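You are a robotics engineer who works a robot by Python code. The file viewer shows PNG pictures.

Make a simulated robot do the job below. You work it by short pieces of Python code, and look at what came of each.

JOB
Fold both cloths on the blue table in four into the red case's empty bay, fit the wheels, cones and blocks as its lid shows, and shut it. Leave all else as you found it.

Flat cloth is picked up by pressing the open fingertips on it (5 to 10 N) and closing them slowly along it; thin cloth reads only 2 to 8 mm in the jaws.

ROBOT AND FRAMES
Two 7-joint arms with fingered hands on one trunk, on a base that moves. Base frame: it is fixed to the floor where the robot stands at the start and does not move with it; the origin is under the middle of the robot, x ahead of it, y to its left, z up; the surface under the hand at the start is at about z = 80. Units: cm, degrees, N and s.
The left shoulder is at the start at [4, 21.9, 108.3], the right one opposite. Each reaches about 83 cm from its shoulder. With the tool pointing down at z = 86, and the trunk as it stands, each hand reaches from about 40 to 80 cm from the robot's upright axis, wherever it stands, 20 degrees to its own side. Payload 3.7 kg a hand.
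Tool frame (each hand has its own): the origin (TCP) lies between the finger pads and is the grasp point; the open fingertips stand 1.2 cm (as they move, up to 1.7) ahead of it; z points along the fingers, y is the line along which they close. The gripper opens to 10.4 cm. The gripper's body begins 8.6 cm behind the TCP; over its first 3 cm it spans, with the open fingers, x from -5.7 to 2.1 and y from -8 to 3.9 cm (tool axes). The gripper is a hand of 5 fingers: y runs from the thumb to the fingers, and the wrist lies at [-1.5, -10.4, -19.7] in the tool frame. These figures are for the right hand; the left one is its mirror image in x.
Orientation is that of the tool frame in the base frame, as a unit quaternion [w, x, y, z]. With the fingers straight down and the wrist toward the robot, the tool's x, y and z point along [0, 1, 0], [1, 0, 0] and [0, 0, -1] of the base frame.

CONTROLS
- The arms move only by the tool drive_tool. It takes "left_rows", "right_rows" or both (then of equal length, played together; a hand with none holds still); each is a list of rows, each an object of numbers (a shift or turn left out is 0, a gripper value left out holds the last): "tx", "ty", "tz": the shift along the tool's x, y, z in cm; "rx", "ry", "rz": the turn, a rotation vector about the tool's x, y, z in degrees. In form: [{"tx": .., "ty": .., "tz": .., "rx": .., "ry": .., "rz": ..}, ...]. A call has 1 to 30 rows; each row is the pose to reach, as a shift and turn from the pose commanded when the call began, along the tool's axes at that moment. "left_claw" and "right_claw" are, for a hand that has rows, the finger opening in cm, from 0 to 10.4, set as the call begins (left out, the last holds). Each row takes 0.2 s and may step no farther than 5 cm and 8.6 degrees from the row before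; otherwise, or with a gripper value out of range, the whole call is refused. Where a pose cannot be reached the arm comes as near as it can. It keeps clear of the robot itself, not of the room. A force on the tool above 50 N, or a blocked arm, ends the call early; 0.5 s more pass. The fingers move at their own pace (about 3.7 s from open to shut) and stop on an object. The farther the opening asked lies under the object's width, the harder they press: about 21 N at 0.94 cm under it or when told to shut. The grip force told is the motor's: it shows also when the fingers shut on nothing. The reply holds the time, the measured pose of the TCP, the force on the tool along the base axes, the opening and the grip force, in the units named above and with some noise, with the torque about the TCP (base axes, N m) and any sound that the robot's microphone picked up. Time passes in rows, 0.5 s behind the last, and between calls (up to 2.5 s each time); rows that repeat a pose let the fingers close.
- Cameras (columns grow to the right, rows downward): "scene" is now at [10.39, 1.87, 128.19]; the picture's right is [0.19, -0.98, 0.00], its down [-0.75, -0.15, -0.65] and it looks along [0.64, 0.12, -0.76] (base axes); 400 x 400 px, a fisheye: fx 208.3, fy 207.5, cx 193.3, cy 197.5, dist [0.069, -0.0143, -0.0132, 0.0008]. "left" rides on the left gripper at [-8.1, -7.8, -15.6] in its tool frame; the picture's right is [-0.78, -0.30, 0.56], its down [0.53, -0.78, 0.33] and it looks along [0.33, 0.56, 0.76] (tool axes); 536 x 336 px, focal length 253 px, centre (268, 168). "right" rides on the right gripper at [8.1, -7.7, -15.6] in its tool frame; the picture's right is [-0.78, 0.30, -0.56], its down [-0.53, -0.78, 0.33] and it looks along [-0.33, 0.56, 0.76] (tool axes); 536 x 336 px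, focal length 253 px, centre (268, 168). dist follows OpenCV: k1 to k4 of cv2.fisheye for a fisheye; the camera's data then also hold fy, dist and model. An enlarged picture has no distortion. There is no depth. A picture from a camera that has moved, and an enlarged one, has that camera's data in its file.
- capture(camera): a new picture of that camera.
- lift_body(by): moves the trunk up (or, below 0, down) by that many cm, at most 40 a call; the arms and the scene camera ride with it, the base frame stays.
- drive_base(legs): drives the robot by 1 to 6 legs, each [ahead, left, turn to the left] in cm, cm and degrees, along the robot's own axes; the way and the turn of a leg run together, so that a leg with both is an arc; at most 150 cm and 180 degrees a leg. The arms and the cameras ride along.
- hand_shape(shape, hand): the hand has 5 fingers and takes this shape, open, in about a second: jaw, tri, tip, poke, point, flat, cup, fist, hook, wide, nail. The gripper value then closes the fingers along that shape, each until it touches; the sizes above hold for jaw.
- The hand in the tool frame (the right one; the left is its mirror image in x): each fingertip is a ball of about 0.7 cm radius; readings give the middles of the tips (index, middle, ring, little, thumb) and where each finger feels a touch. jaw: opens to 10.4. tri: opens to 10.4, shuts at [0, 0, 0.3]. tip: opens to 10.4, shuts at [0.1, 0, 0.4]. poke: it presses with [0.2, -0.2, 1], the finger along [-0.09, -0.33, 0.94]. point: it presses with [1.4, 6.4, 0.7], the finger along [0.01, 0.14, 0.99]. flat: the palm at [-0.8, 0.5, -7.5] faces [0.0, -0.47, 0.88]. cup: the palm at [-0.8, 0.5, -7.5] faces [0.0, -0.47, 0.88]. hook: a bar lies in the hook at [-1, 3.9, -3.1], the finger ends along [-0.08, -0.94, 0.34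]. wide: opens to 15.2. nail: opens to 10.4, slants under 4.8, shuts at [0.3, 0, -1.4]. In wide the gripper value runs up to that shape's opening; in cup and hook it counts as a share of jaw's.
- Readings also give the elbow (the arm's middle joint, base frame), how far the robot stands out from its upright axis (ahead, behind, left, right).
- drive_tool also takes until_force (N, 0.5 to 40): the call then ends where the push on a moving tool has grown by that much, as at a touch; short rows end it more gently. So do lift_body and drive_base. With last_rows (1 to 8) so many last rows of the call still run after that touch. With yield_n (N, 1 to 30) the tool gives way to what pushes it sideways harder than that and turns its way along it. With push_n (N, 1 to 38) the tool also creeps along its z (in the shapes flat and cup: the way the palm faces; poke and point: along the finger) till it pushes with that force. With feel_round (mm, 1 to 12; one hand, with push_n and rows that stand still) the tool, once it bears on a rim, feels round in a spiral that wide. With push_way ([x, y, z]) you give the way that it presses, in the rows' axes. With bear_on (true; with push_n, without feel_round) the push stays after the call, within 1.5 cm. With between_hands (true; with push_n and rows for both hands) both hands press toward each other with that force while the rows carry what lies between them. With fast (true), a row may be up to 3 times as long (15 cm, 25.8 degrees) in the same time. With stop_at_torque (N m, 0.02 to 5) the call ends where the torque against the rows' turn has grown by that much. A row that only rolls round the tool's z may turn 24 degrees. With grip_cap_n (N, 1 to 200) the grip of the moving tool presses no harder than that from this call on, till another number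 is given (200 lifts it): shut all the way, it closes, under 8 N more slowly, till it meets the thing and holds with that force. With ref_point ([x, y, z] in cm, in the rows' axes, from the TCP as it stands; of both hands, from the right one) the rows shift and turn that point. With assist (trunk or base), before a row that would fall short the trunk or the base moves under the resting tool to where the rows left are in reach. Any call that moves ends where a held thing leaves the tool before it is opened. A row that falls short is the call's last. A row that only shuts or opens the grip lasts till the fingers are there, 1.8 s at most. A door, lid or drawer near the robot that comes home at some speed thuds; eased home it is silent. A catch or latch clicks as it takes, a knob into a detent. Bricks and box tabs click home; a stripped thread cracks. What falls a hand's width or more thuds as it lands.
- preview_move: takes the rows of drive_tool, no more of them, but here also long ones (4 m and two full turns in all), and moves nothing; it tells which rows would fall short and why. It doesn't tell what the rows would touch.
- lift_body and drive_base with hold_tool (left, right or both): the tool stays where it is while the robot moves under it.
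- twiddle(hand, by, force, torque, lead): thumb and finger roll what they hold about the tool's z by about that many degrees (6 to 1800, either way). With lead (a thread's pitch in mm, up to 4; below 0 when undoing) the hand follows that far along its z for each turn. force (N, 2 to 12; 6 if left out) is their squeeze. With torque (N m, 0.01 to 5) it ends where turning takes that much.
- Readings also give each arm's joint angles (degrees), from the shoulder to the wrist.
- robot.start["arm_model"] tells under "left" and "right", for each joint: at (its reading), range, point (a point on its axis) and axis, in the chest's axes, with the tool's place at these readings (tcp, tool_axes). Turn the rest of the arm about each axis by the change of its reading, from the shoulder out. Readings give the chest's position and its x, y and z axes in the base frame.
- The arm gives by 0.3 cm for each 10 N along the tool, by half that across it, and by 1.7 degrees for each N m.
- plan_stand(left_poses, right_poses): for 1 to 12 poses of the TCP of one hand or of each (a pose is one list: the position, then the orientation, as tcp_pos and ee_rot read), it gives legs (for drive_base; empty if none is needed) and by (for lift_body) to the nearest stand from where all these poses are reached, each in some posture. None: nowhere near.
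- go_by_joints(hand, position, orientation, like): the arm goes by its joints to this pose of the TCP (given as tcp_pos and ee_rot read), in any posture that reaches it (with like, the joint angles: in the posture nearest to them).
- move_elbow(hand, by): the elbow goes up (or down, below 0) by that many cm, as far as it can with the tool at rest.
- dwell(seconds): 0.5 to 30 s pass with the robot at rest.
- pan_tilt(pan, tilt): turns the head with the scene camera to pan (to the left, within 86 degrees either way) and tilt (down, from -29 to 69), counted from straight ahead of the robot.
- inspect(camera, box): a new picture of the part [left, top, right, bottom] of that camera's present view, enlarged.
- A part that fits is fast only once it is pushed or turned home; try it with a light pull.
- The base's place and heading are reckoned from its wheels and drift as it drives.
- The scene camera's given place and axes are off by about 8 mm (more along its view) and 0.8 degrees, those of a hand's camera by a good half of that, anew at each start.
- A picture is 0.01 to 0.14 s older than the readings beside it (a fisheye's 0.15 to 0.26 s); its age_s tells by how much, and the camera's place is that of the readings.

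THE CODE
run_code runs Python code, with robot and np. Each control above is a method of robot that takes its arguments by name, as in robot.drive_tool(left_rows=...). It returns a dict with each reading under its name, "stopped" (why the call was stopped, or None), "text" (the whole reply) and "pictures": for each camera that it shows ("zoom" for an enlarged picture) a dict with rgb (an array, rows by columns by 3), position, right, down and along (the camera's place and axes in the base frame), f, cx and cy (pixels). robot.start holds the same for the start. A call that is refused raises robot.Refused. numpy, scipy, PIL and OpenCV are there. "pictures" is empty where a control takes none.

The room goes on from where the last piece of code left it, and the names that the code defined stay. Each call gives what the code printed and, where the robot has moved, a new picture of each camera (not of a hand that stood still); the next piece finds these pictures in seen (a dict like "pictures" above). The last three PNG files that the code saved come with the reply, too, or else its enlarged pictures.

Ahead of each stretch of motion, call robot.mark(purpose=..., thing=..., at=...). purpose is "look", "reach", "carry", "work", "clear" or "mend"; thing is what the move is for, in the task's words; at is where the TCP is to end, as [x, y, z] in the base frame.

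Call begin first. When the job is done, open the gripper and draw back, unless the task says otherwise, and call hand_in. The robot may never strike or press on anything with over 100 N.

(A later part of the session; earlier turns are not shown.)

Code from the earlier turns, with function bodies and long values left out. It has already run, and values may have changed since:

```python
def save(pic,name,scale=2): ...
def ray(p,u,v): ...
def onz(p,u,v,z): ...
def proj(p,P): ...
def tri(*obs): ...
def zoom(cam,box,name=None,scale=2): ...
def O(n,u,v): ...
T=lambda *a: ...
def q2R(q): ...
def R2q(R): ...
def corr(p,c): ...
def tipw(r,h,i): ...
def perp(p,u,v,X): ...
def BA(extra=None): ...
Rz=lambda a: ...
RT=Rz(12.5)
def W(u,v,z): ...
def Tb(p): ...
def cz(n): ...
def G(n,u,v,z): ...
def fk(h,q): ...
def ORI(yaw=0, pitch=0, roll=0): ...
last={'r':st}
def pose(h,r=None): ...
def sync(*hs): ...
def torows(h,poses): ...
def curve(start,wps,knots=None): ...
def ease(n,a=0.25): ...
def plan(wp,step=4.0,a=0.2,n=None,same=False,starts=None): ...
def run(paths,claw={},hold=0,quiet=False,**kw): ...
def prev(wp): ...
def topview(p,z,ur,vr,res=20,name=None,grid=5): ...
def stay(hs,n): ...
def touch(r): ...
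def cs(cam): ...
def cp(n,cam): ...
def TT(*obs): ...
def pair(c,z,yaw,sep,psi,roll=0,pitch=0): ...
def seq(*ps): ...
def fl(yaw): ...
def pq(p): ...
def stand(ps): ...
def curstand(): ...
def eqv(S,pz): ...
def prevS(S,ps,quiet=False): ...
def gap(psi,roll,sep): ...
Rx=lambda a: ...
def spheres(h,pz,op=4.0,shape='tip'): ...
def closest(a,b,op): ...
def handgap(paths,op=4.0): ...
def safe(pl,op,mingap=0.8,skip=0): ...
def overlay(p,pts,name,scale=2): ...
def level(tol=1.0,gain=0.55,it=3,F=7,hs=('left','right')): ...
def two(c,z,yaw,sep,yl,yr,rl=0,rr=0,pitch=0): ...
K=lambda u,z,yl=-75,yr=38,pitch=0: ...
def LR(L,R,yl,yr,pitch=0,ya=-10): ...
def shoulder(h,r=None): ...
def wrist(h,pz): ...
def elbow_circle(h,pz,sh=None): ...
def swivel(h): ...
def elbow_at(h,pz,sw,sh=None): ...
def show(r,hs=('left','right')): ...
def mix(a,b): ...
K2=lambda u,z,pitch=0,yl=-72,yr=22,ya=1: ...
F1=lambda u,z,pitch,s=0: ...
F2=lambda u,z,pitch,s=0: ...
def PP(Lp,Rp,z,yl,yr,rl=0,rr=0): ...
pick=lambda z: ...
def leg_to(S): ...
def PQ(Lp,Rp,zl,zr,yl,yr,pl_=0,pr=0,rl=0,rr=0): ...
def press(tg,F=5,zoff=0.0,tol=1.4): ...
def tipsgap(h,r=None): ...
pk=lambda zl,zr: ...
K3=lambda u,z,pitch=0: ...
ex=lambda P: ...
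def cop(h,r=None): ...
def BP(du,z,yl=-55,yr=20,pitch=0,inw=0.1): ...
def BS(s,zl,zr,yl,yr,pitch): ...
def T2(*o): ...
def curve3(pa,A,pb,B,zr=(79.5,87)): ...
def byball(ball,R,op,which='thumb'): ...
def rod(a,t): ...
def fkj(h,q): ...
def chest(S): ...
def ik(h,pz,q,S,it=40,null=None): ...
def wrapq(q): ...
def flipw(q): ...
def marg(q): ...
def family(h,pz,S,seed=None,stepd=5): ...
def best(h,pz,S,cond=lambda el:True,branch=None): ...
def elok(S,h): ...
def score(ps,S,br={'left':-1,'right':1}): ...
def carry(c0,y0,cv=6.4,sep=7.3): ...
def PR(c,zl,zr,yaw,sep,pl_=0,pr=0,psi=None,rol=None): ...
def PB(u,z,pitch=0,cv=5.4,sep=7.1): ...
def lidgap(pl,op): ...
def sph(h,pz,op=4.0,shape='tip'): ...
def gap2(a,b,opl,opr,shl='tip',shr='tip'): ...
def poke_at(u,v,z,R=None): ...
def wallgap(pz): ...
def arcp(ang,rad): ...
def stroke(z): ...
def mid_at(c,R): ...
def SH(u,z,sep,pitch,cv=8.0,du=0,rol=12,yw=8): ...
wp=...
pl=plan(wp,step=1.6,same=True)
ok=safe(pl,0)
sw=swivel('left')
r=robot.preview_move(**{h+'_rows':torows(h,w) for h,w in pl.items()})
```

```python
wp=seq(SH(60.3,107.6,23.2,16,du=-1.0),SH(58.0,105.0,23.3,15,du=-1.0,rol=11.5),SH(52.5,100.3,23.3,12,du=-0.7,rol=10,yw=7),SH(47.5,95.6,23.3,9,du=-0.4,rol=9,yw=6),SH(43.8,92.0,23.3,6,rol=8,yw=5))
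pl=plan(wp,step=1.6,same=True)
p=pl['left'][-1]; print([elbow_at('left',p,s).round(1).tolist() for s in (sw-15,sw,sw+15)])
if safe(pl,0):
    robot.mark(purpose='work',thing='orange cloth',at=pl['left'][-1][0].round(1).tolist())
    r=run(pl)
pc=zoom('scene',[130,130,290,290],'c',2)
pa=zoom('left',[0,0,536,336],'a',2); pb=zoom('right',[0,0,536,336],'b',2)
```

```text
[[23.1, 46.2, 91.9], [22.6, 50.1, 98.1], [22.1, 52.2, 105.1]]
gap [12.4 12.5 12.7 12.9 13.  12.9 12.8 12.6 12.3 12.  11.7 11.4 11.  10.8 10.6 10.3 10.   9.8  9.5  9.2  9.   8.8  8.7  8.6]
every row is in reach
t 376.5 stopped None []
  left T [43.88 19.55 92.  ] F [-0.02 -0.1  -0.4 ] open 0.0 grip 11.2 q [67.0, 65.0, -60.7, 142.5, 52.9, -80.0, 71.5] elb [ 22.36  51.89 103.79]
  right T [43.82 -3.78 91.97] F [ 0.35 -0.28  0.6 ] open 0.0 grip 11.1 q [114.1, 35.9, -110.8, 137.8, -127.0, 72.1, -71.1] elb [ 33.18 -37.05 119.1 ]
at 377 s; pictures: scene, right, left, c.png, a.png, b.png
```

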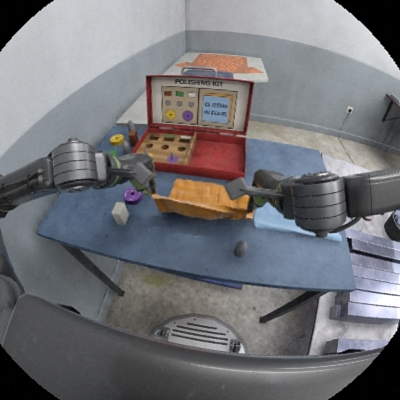

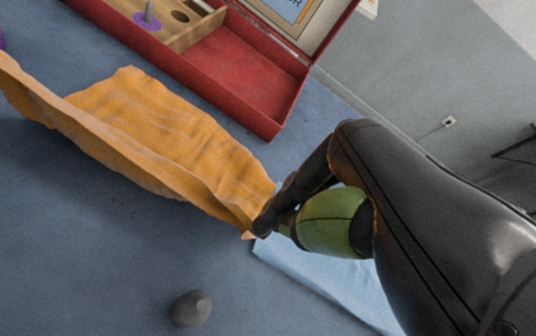

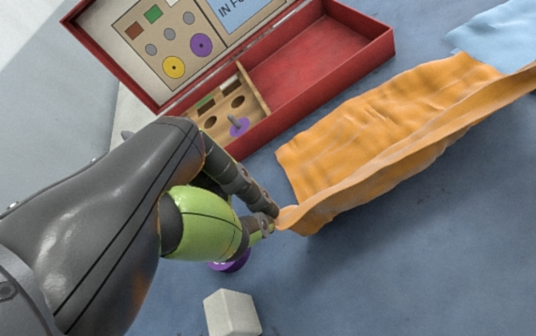

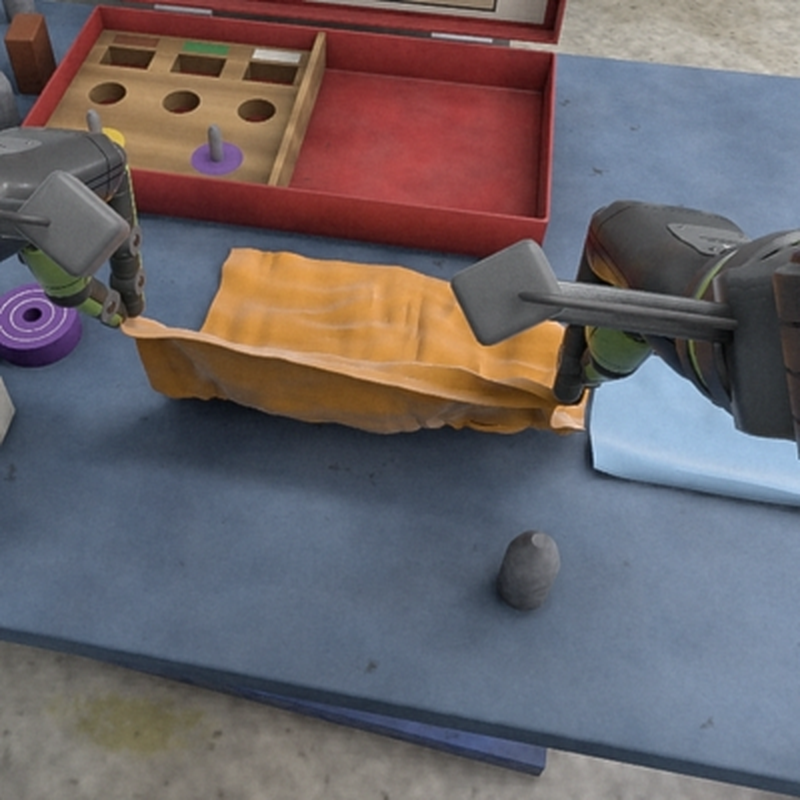

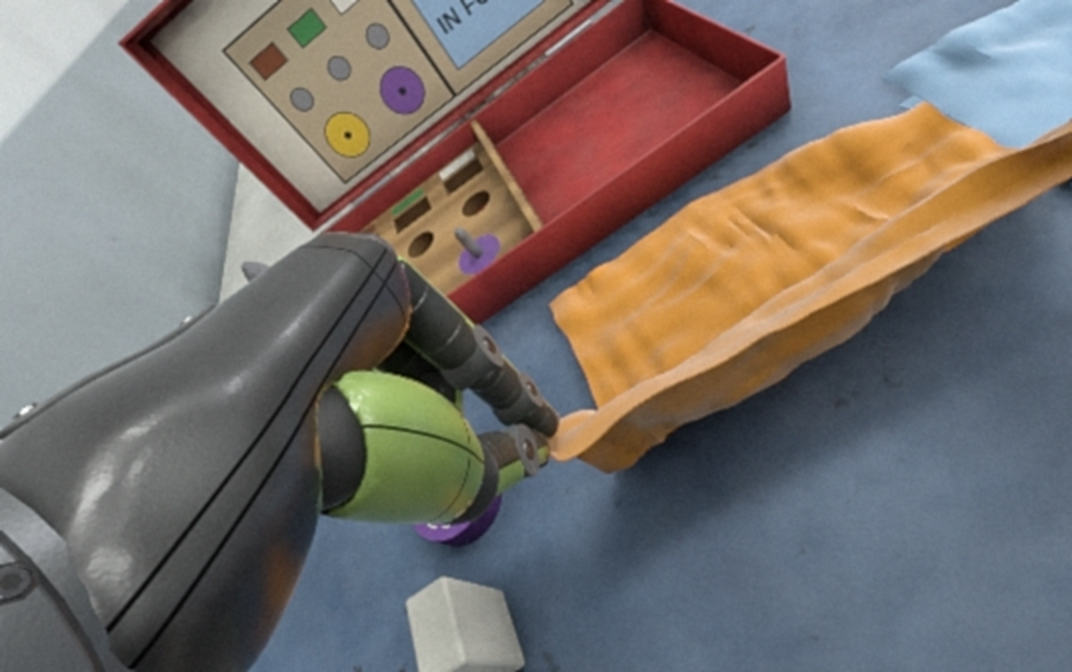

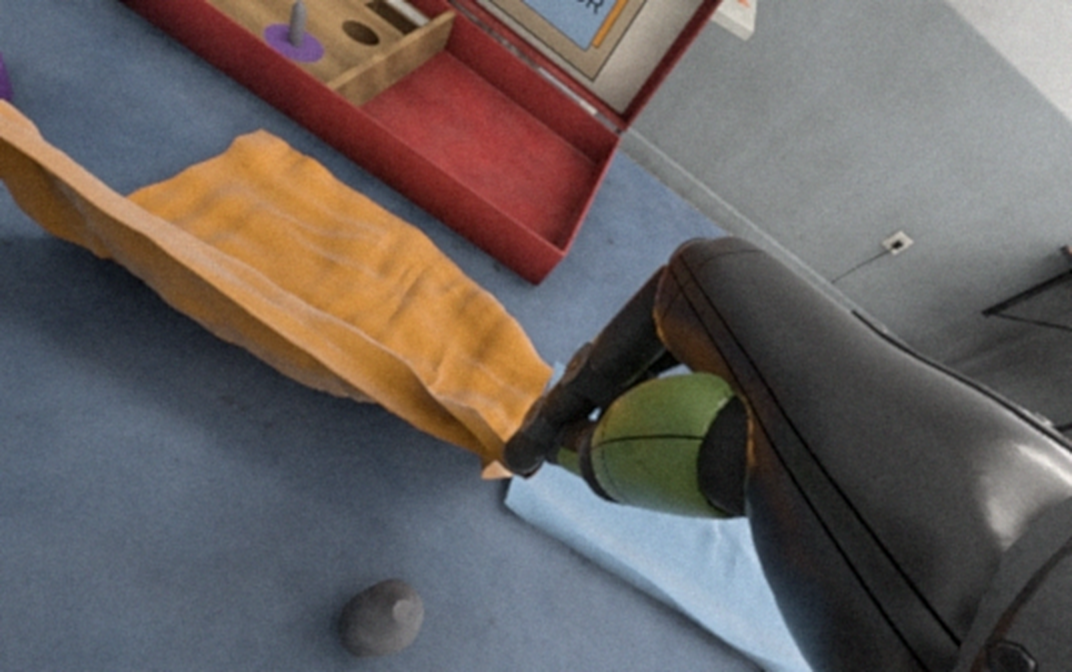

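```python
A=topview(cz('a'),80.3,(38,66),(-14,28),res=24,name='ta',grid=2)
B=topview(cz('b'),80.3,(38,66),(-14,28),res=24,name='tb',grid=2)
C=topview(cz('c'),80.3,(38,66),(-14,28),res=24,name='tc',grid=2)
print(T2(('a',551,305),('b',262,129),('c',232,248)))
print(T2(('a',925,101),('b',552,368)))
```

```text
(array([61.34, 18.83, 79.01]), [0.37, 0.14, 0.23])
(array([56.03, -6.73, 81.  ]), [0.12, 0.12])
at 377 s; pictures: ta.png, tb.png, tc.png
```

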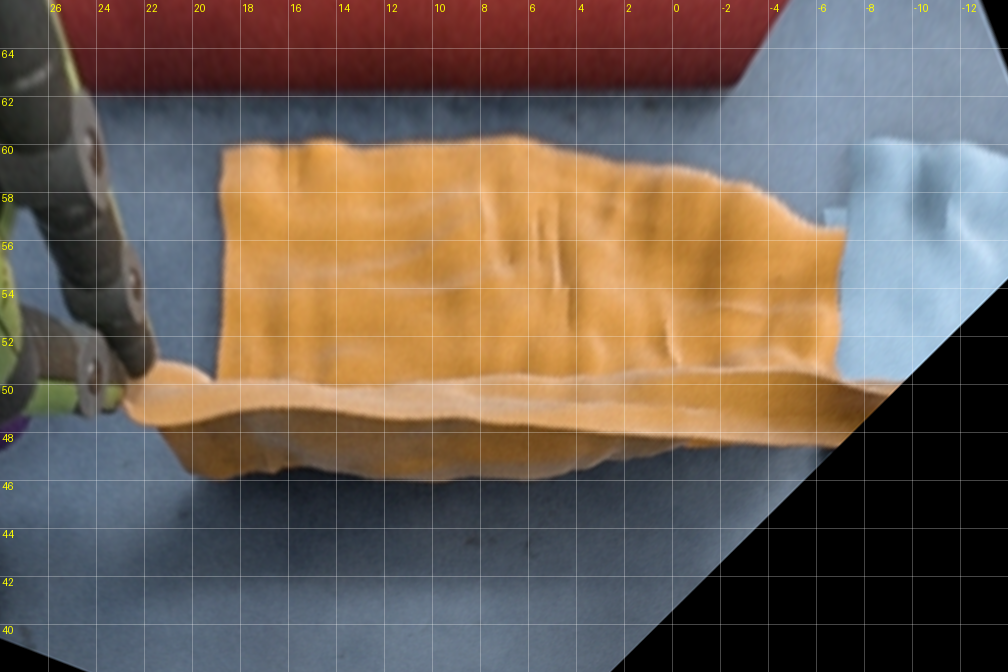

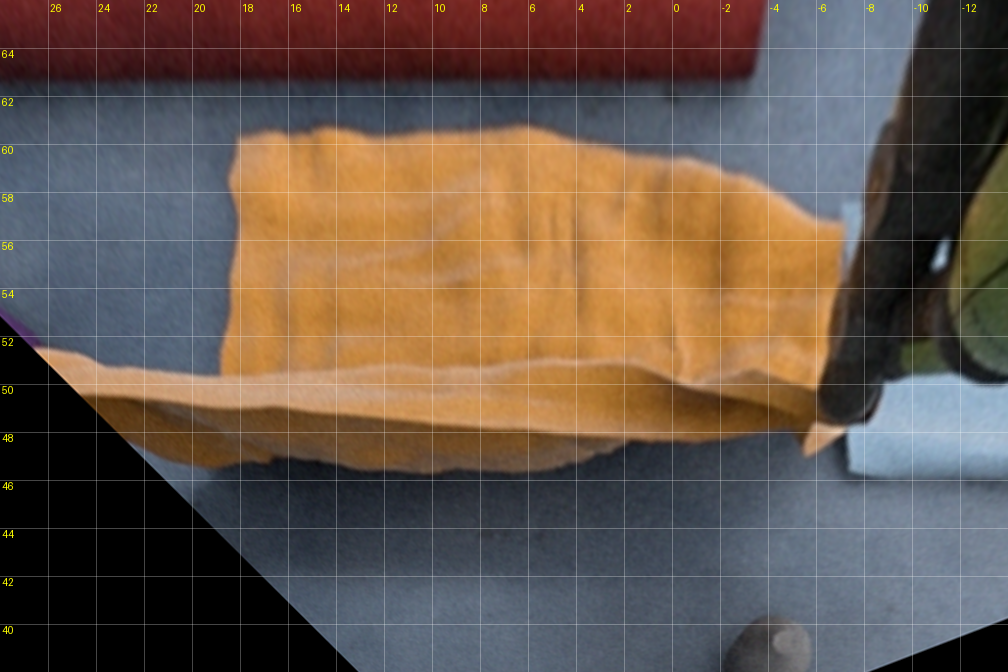

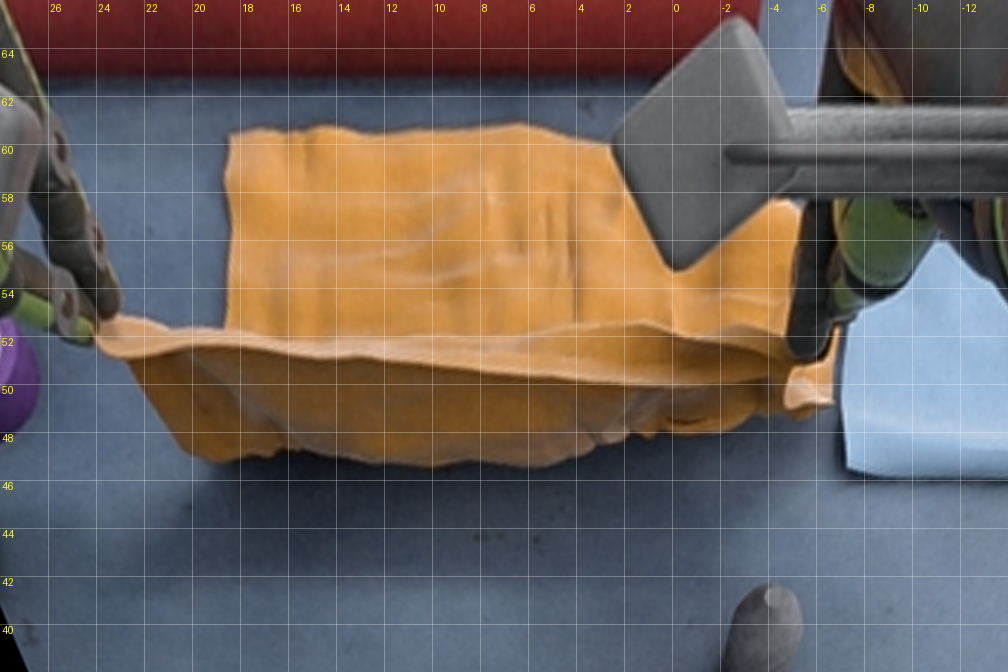

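```python
pc=zoom('scene',[222,180,272,230],'c',2)
pb=zoom('right',[190,170,310,270],'b',2)
pa=zoom('left',[400,30,536,150],'a',2)
```

```text
at 377 s; pictures: c.png, b.png, a.png
```

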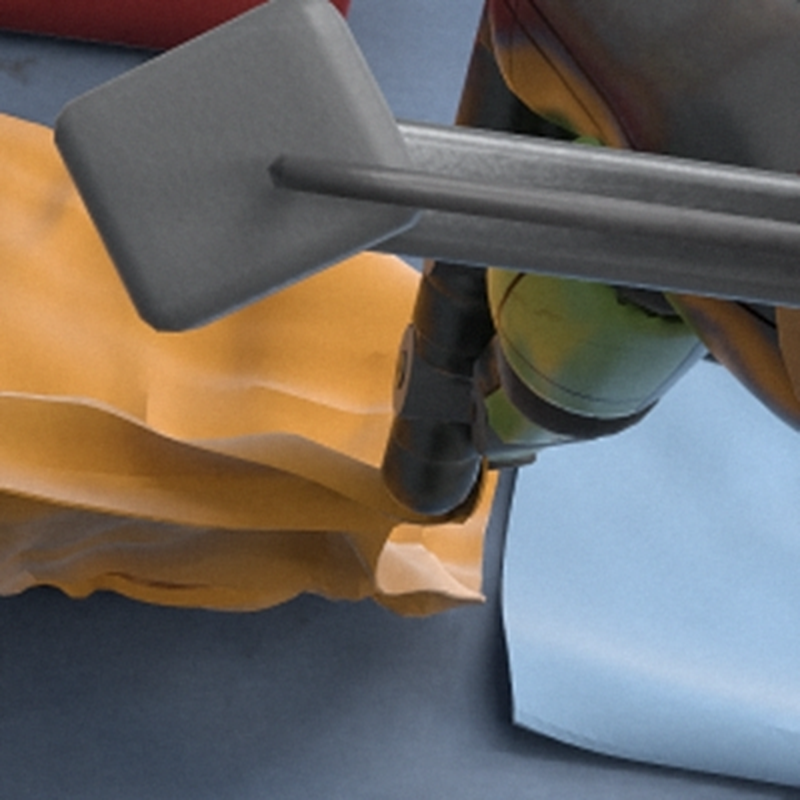

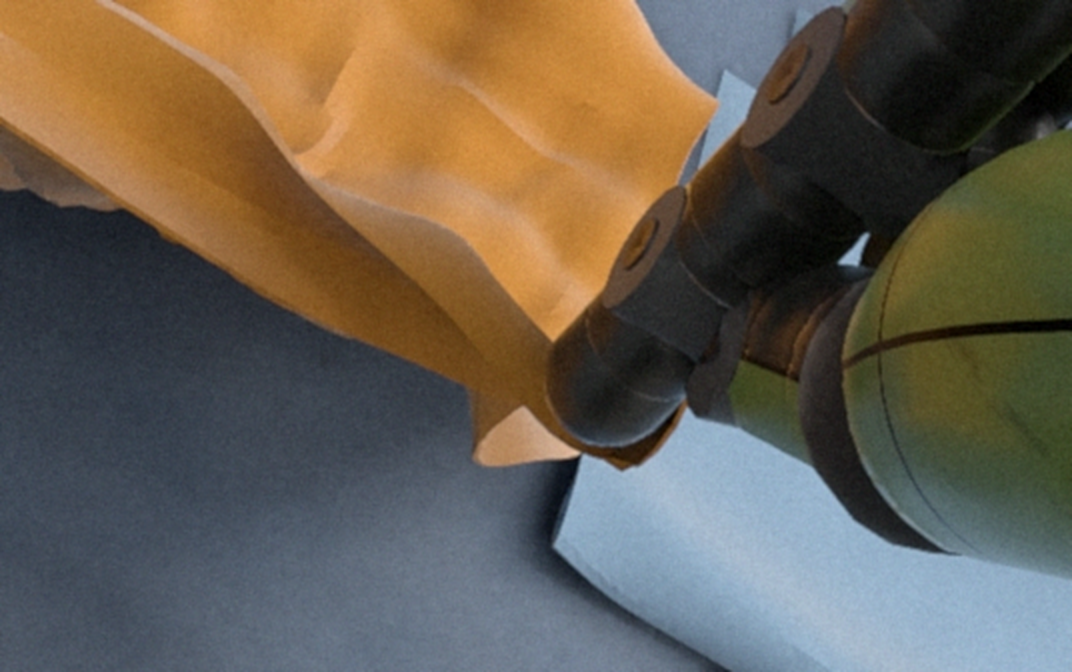

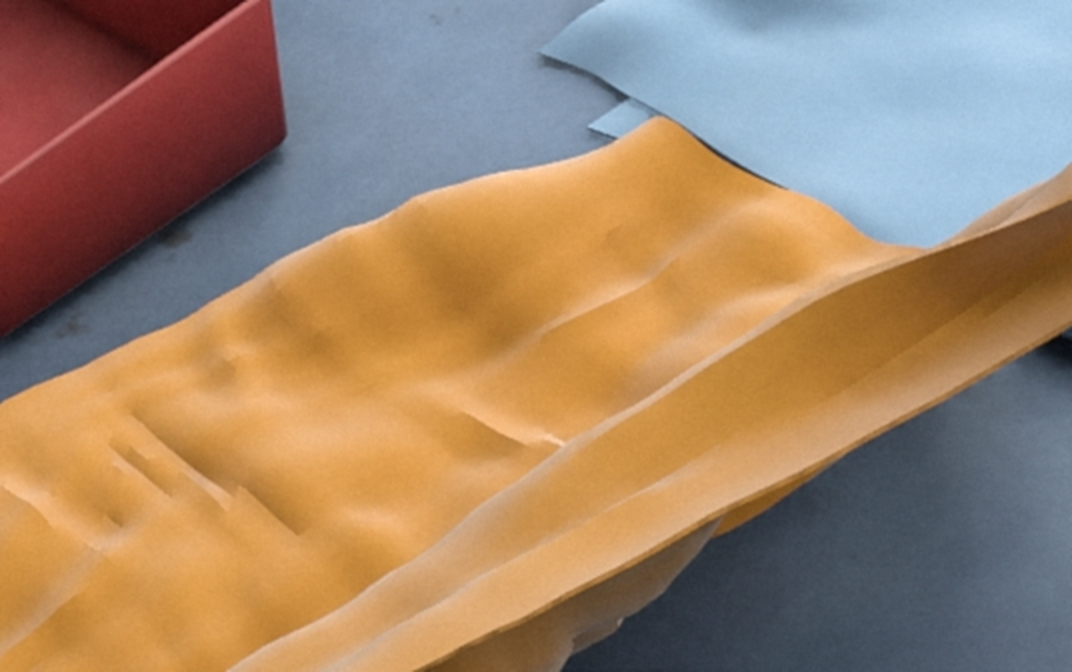

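```python
wp=seq(SH(47.0,91.2,23.3,4,cv=7.6,rol=8,yw=5),SH(51.5,89.2,23.4,1,cv=7.0,rol=8,yw=5),SH(55.2,85.7,23.5,-3,cv=6.4,rol=8,yw=5),SH(56.8,82.4,23.5,-5,cv=6.2,rol=8,yw=5))
pl=plan(wp,step=1.7,same=True)
print(len(pl['left']))
if safe(pl,0):
    robot.mark(purpose='work',thing='orange cloth',at=pl['left'][-1][0].round(1).tolist())
    r=run(pl)
pc=zoom('scene',[130,130,290,290],'c',2)
pa=zoom('left',[0,0,536,336],'a',2); pb=zoom('right',[0,0,536,336],'b',2)
```

```text
13
gap [8.6 8.6 8.6 8.5 8.5 8.5 8.5 8.4 8.4 8.4 8.3 8.3 8.3]
every row is in reach
t 379.5 stopped None []
  left T [56.81 17.85 82.36] F [ 0.47 -0.21  0.2 ] open 0.0 grip 11.0 q [64.8, 45.9, -67.9, 104.8, 53.7, -71.5, 54.4] elb [29.71 45.34 99.41]
  right T [56.88 -5.63 82.4 ] F [ 0.17 -0.14  0.7 ] open 0.0 grip 10.7 q [101.5, 31.7, -116.5, 102.5, -117.7, 50.9, -97.4] elb [ 35.98 -35.02 113.41]
at 380 s; pictures: scene, right, left, c.png, a.png, b.png
```

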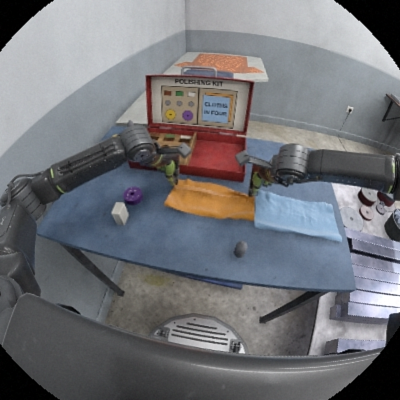

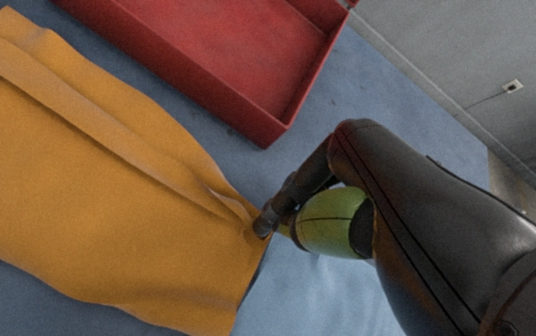

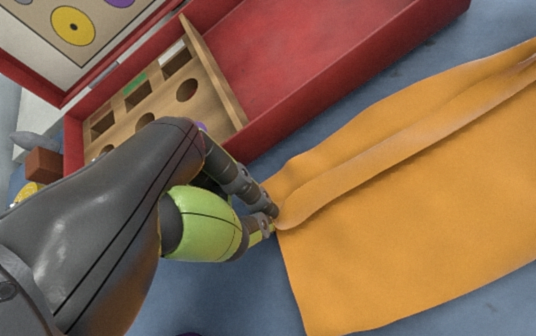

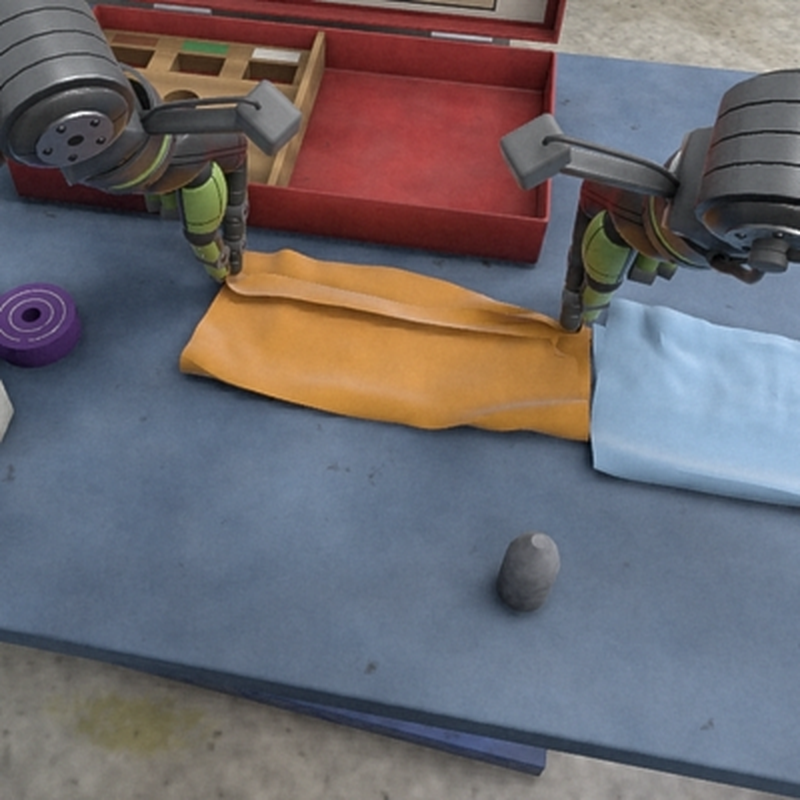

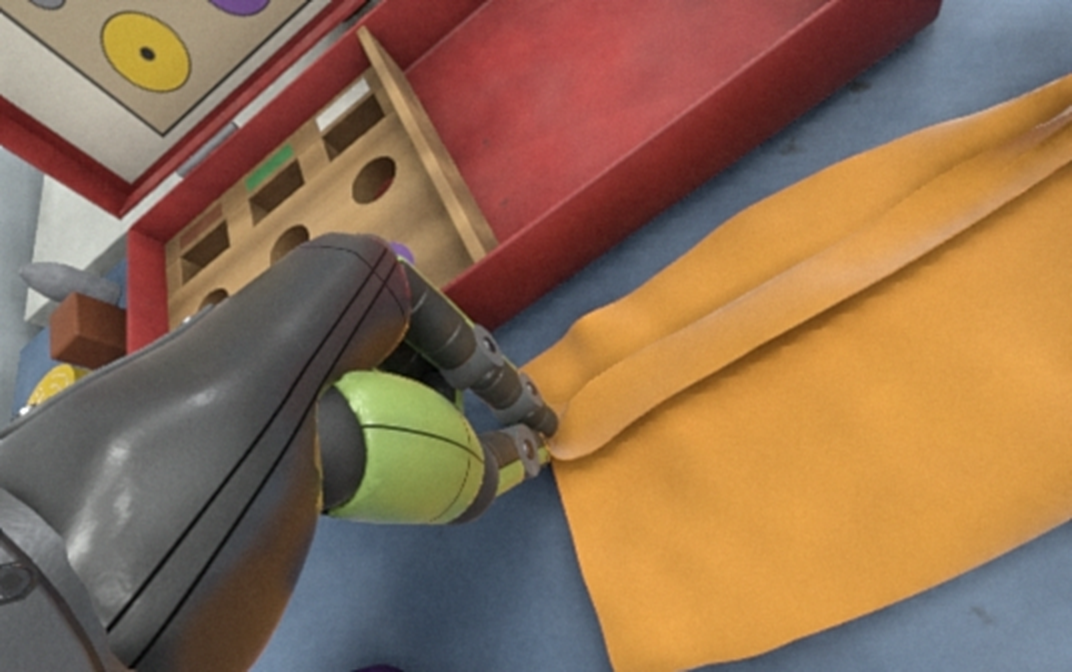

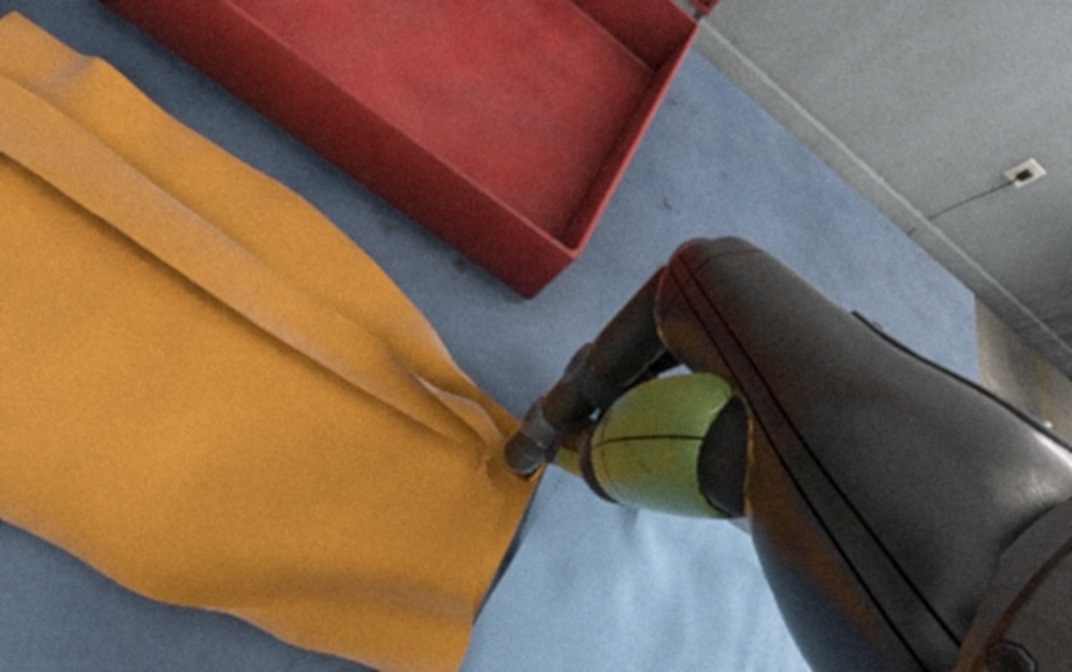

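```python
A=topview(cz('a'),80.6,(42,66),(-12,24),res=28,name='ta',grid=2)
B=topview(cz('b'),80.6,(42,66),(-12,24),res=28,name='tb',grid=2)
C=topview(cz('c'),80.6,(42,66),(-12,24),res=28,name='tc',grid=2)
hem_a=[(600,446),(700,389),(800,327),(900,265),(1000,203)]
hem_b=[(0,153),(100,223),(200,285),(300,343),(400,405),(480,445)]
print(curve3(cz('a'),np.array(hem_a)/2,cz('b'),np.array(hem_b)/2))
```

```text
[[56.  16.5 79.5 43.4]
 [55.9 12.1 79.5  6.8]
 [55.9  8.  79.5  4.2]
 [54.9  5.7 83.1  3.9]
 [54.1  4.6 86.   3.8]]
at 380 s; pictures: ta.png, tb.png, tc.png
```

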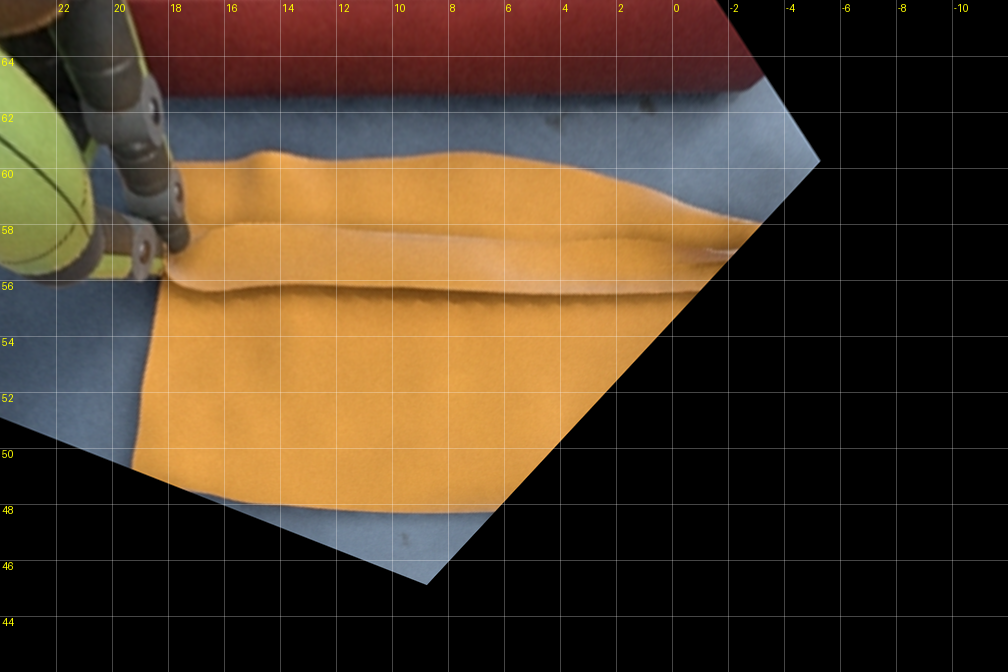

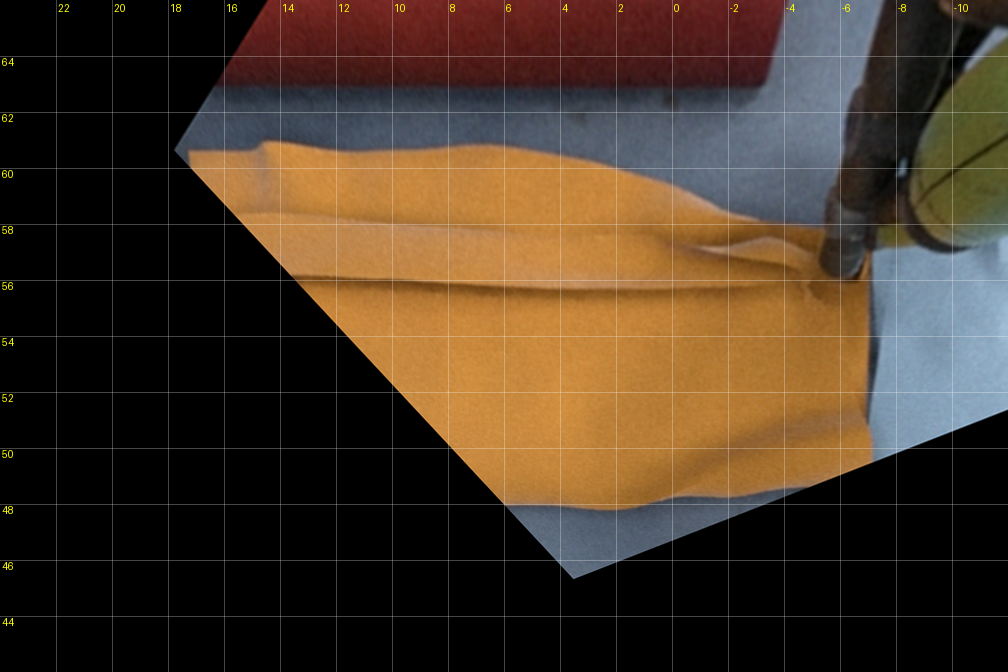

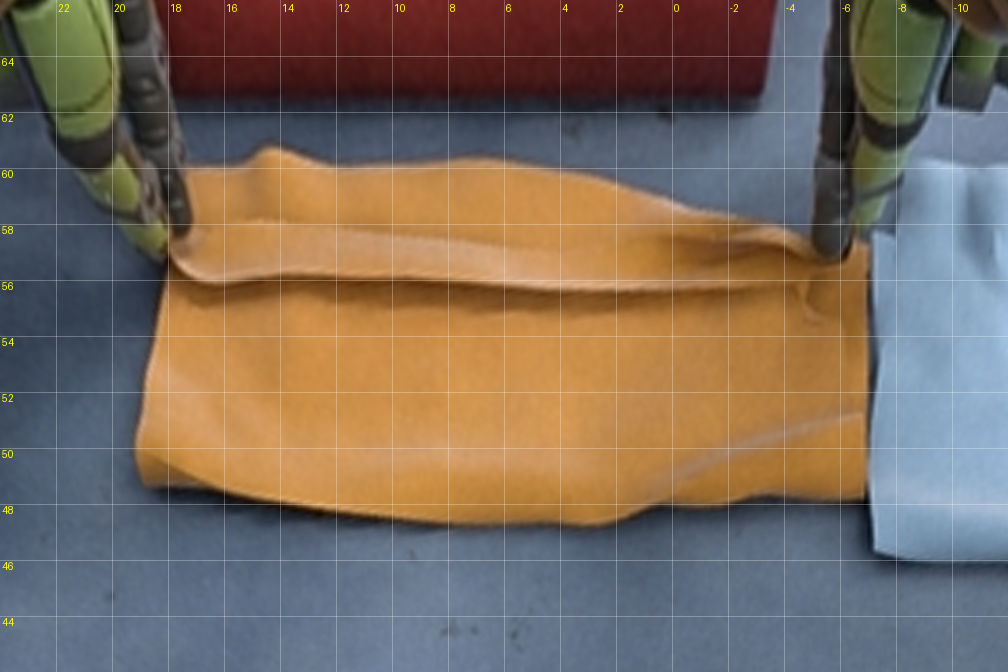

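```python
wp=seq(SH(54.8,85.9,23.7,-3,cv=6.2,rol=8,yw=5),SH(51.0,88.9,24.0,-1,cv=6.2,rol=8,yw=5),SH(50.6,87.4,24.1,-2,cv=6.2,rol=8,yw=5),SH(53.0,84.4,24.1,-4,cv=6.2,rol=8,yw=5),SH(55.3,82.1,24.1,-6,cv=6.2,rol=8,yw=5))
pl=plan(wp,step=1.6,same=True)
print(len(pl['left']))
if safe(pl,0):
    robot.mark(purpose='work',thing='orange cloth',at=pl['left'][-1][0].round(1).tolist())
    r=run(pl)
pc=zoom('scene',[150,150,270,270],'c',2)
pa=zoom('left',[0,0,536,336],'a',2); pb=zoom('right',[0,0,536,336],'b',2)
C=topview(cz('c'),80.6,(42,66),(-12,24),res=28,name='tc',grid=2)
```

```text
17
gap [8.3 8.3 8.4 8.5 8.6 8.7 8.8 8.9 9.  9.  9.  9.  8.9 8.9 8.8 8.8 8.8]
every row is in reach
t 383.2 stopped None []
  left T [55.32 18.15 82.09] F [-0.05 -0.71  0.6 ] open 0.0 grip 10.6 q [63.6, 47.6, -67.8, 107.7, 53.5, -71.9, 55.8] elb [28.95 46.02 99.38]
  right T [55.28 -5.93 82.09] F [ 0.37 -0.18  0.5 ] open 0.0 grip 11.3 q [101.4, 33.0, -116.7, 105.5, -118.3, 51.7, -95.8] elb [ 35.63 -35.65 113.39]
at 383 s; pictures: scene, right, left, a.png, b.png, tc.png
```

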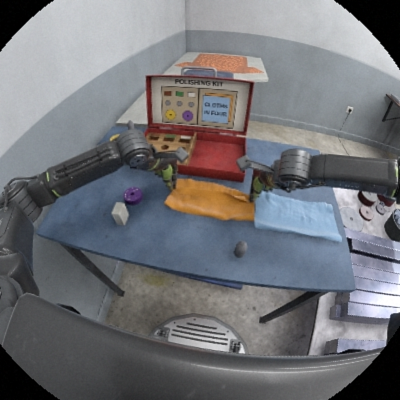

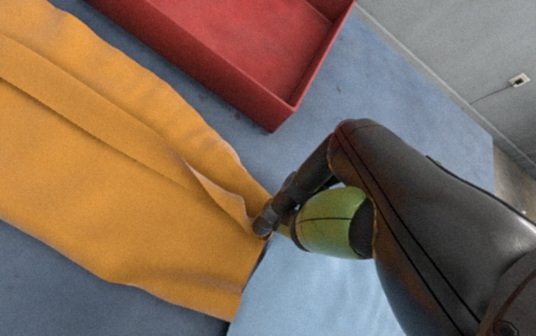

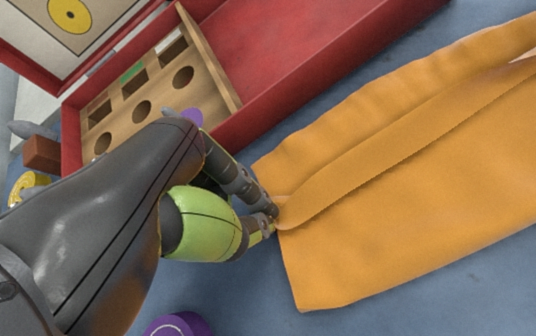

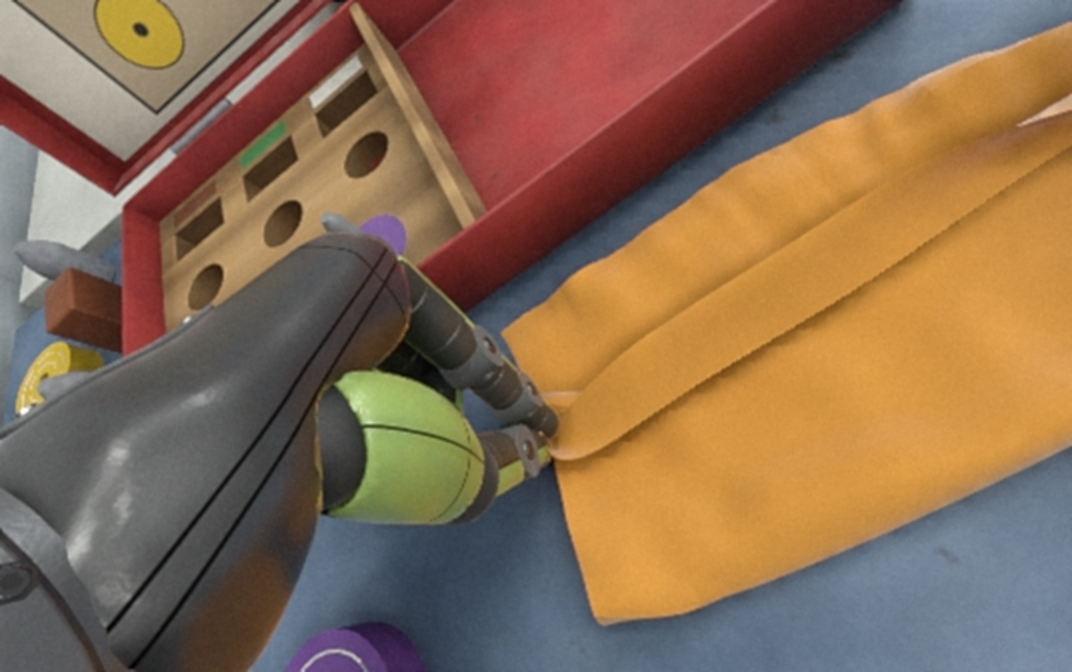

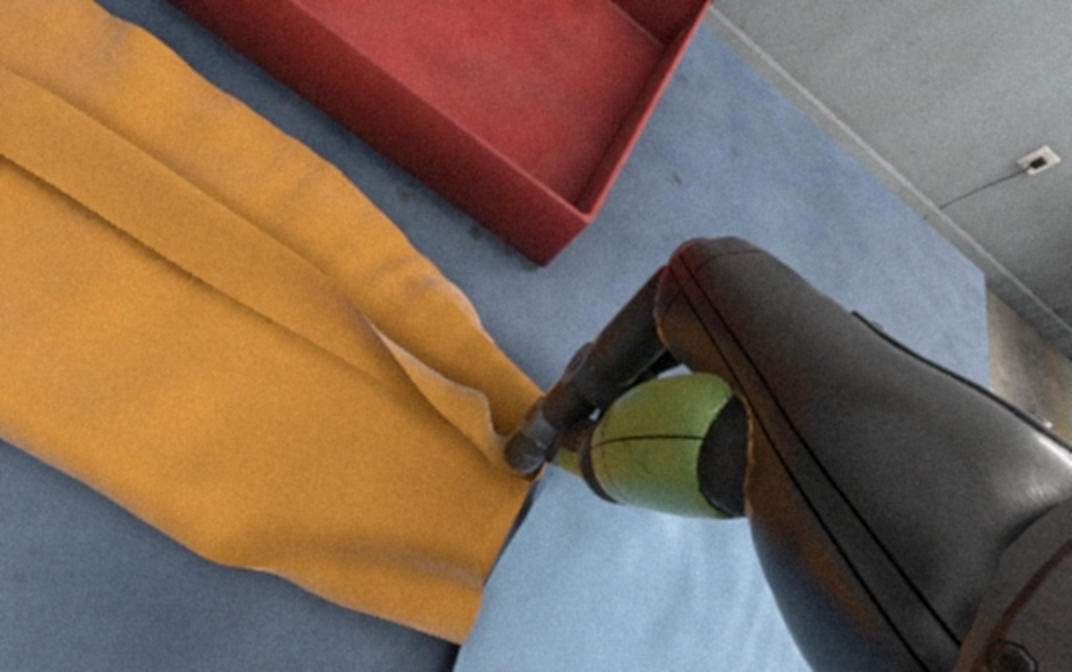

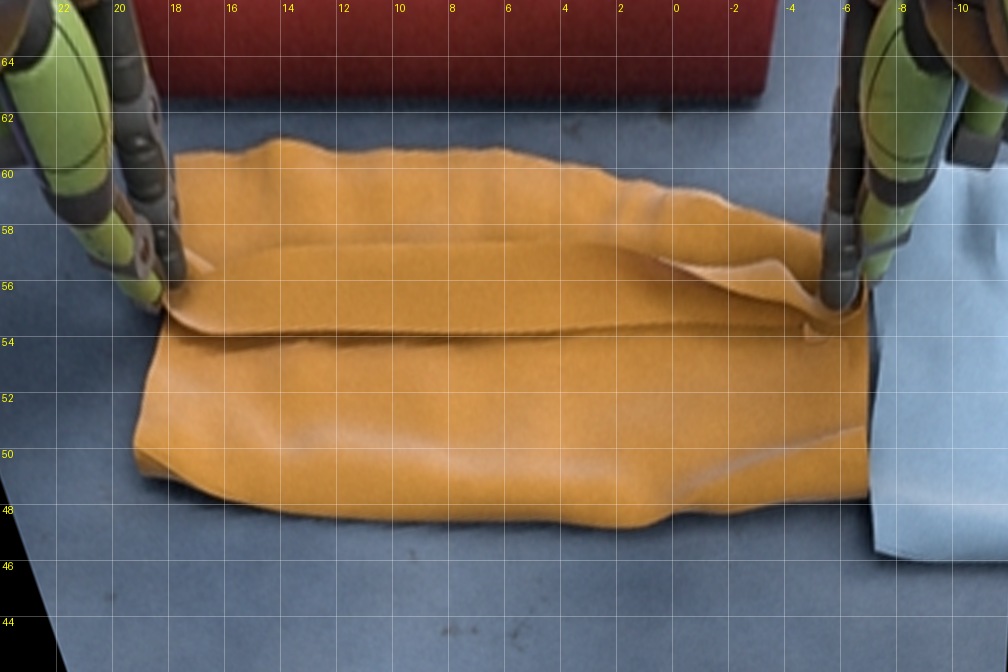

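```python
wp=seq(SH(56.3,83.8,24.2,-6,cv=6.2,rol=8,yw=5),SH(58.0,83.9,24.3,-6,cv=6.2,rol=8,yw=5,du=0.4),SH(59.0,82.3,24.3,-6,cv=6.2,rol=8,yw=5,du=0.6))
pl=plan(wp,step=1.2,same=True)
def frontgap(pl,op):
    g=[]
    for h in pl:
        for pz in pl[h]:
            C_,rr=spheres(h,pz,op); T_=C_@RT
            d=np.sqrt(np.maximum(63.0-T_[:,0],0)**2+np.maximum(T_[:,2]-84.35,0)**2+np.maximum(-3.3-T_[:,1],0)**2+np.maximum(T_[:,1]-35.9,0)**2)-rr; g.append(d.min())
    return round(min(g),1)
print(len(pl['left']),frontgap(pl,0),frontgap(pl,2.5))
if safe(pl,0) and frontgap(pl,0)>0.7:
    robot.mark(purpose='work',thing='orange cloth',at=pl['left'][-1][0].round(1).tolist())
    r=run(pl)
pc=zoom('scene',[150,150,270,270],'c',2)
pa=zoom('left',[0,0,536,336],'a',2); pb=zoom('right',[0,0,536,336],'b',2)
C=topview(cz('c'),80.6,(42,66),(-12,24),res=28,name='tc',grid=2)
```

```text
6 1.0 0.4
gap [8.8 8.9 9.  9.  9.  9. ]
every row is in reach
t 385.0 stopped None []
  left T [59.31 18.26 82.45] F [-2.07 -0.57  3.1 ] open 0.0 grip 10.4 q [67.0, 43.3, -68.8, 97.8, 55.9, -70.2, 50.6] elb [30.92 44.36 99.9 ]
  right T [58.67 -6.05 82.26] F [ 0.29 -0.06  0.8 ] open 0.0 grip 10.8 q [101.4, 30.2, -117.0, 96.9, -112.5, 48.8, -102.8] elb [ 36.32 -34.38 113.4 ]
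at 385 s; pictures: scene, right, left, a.png, b.png, tc.png
```

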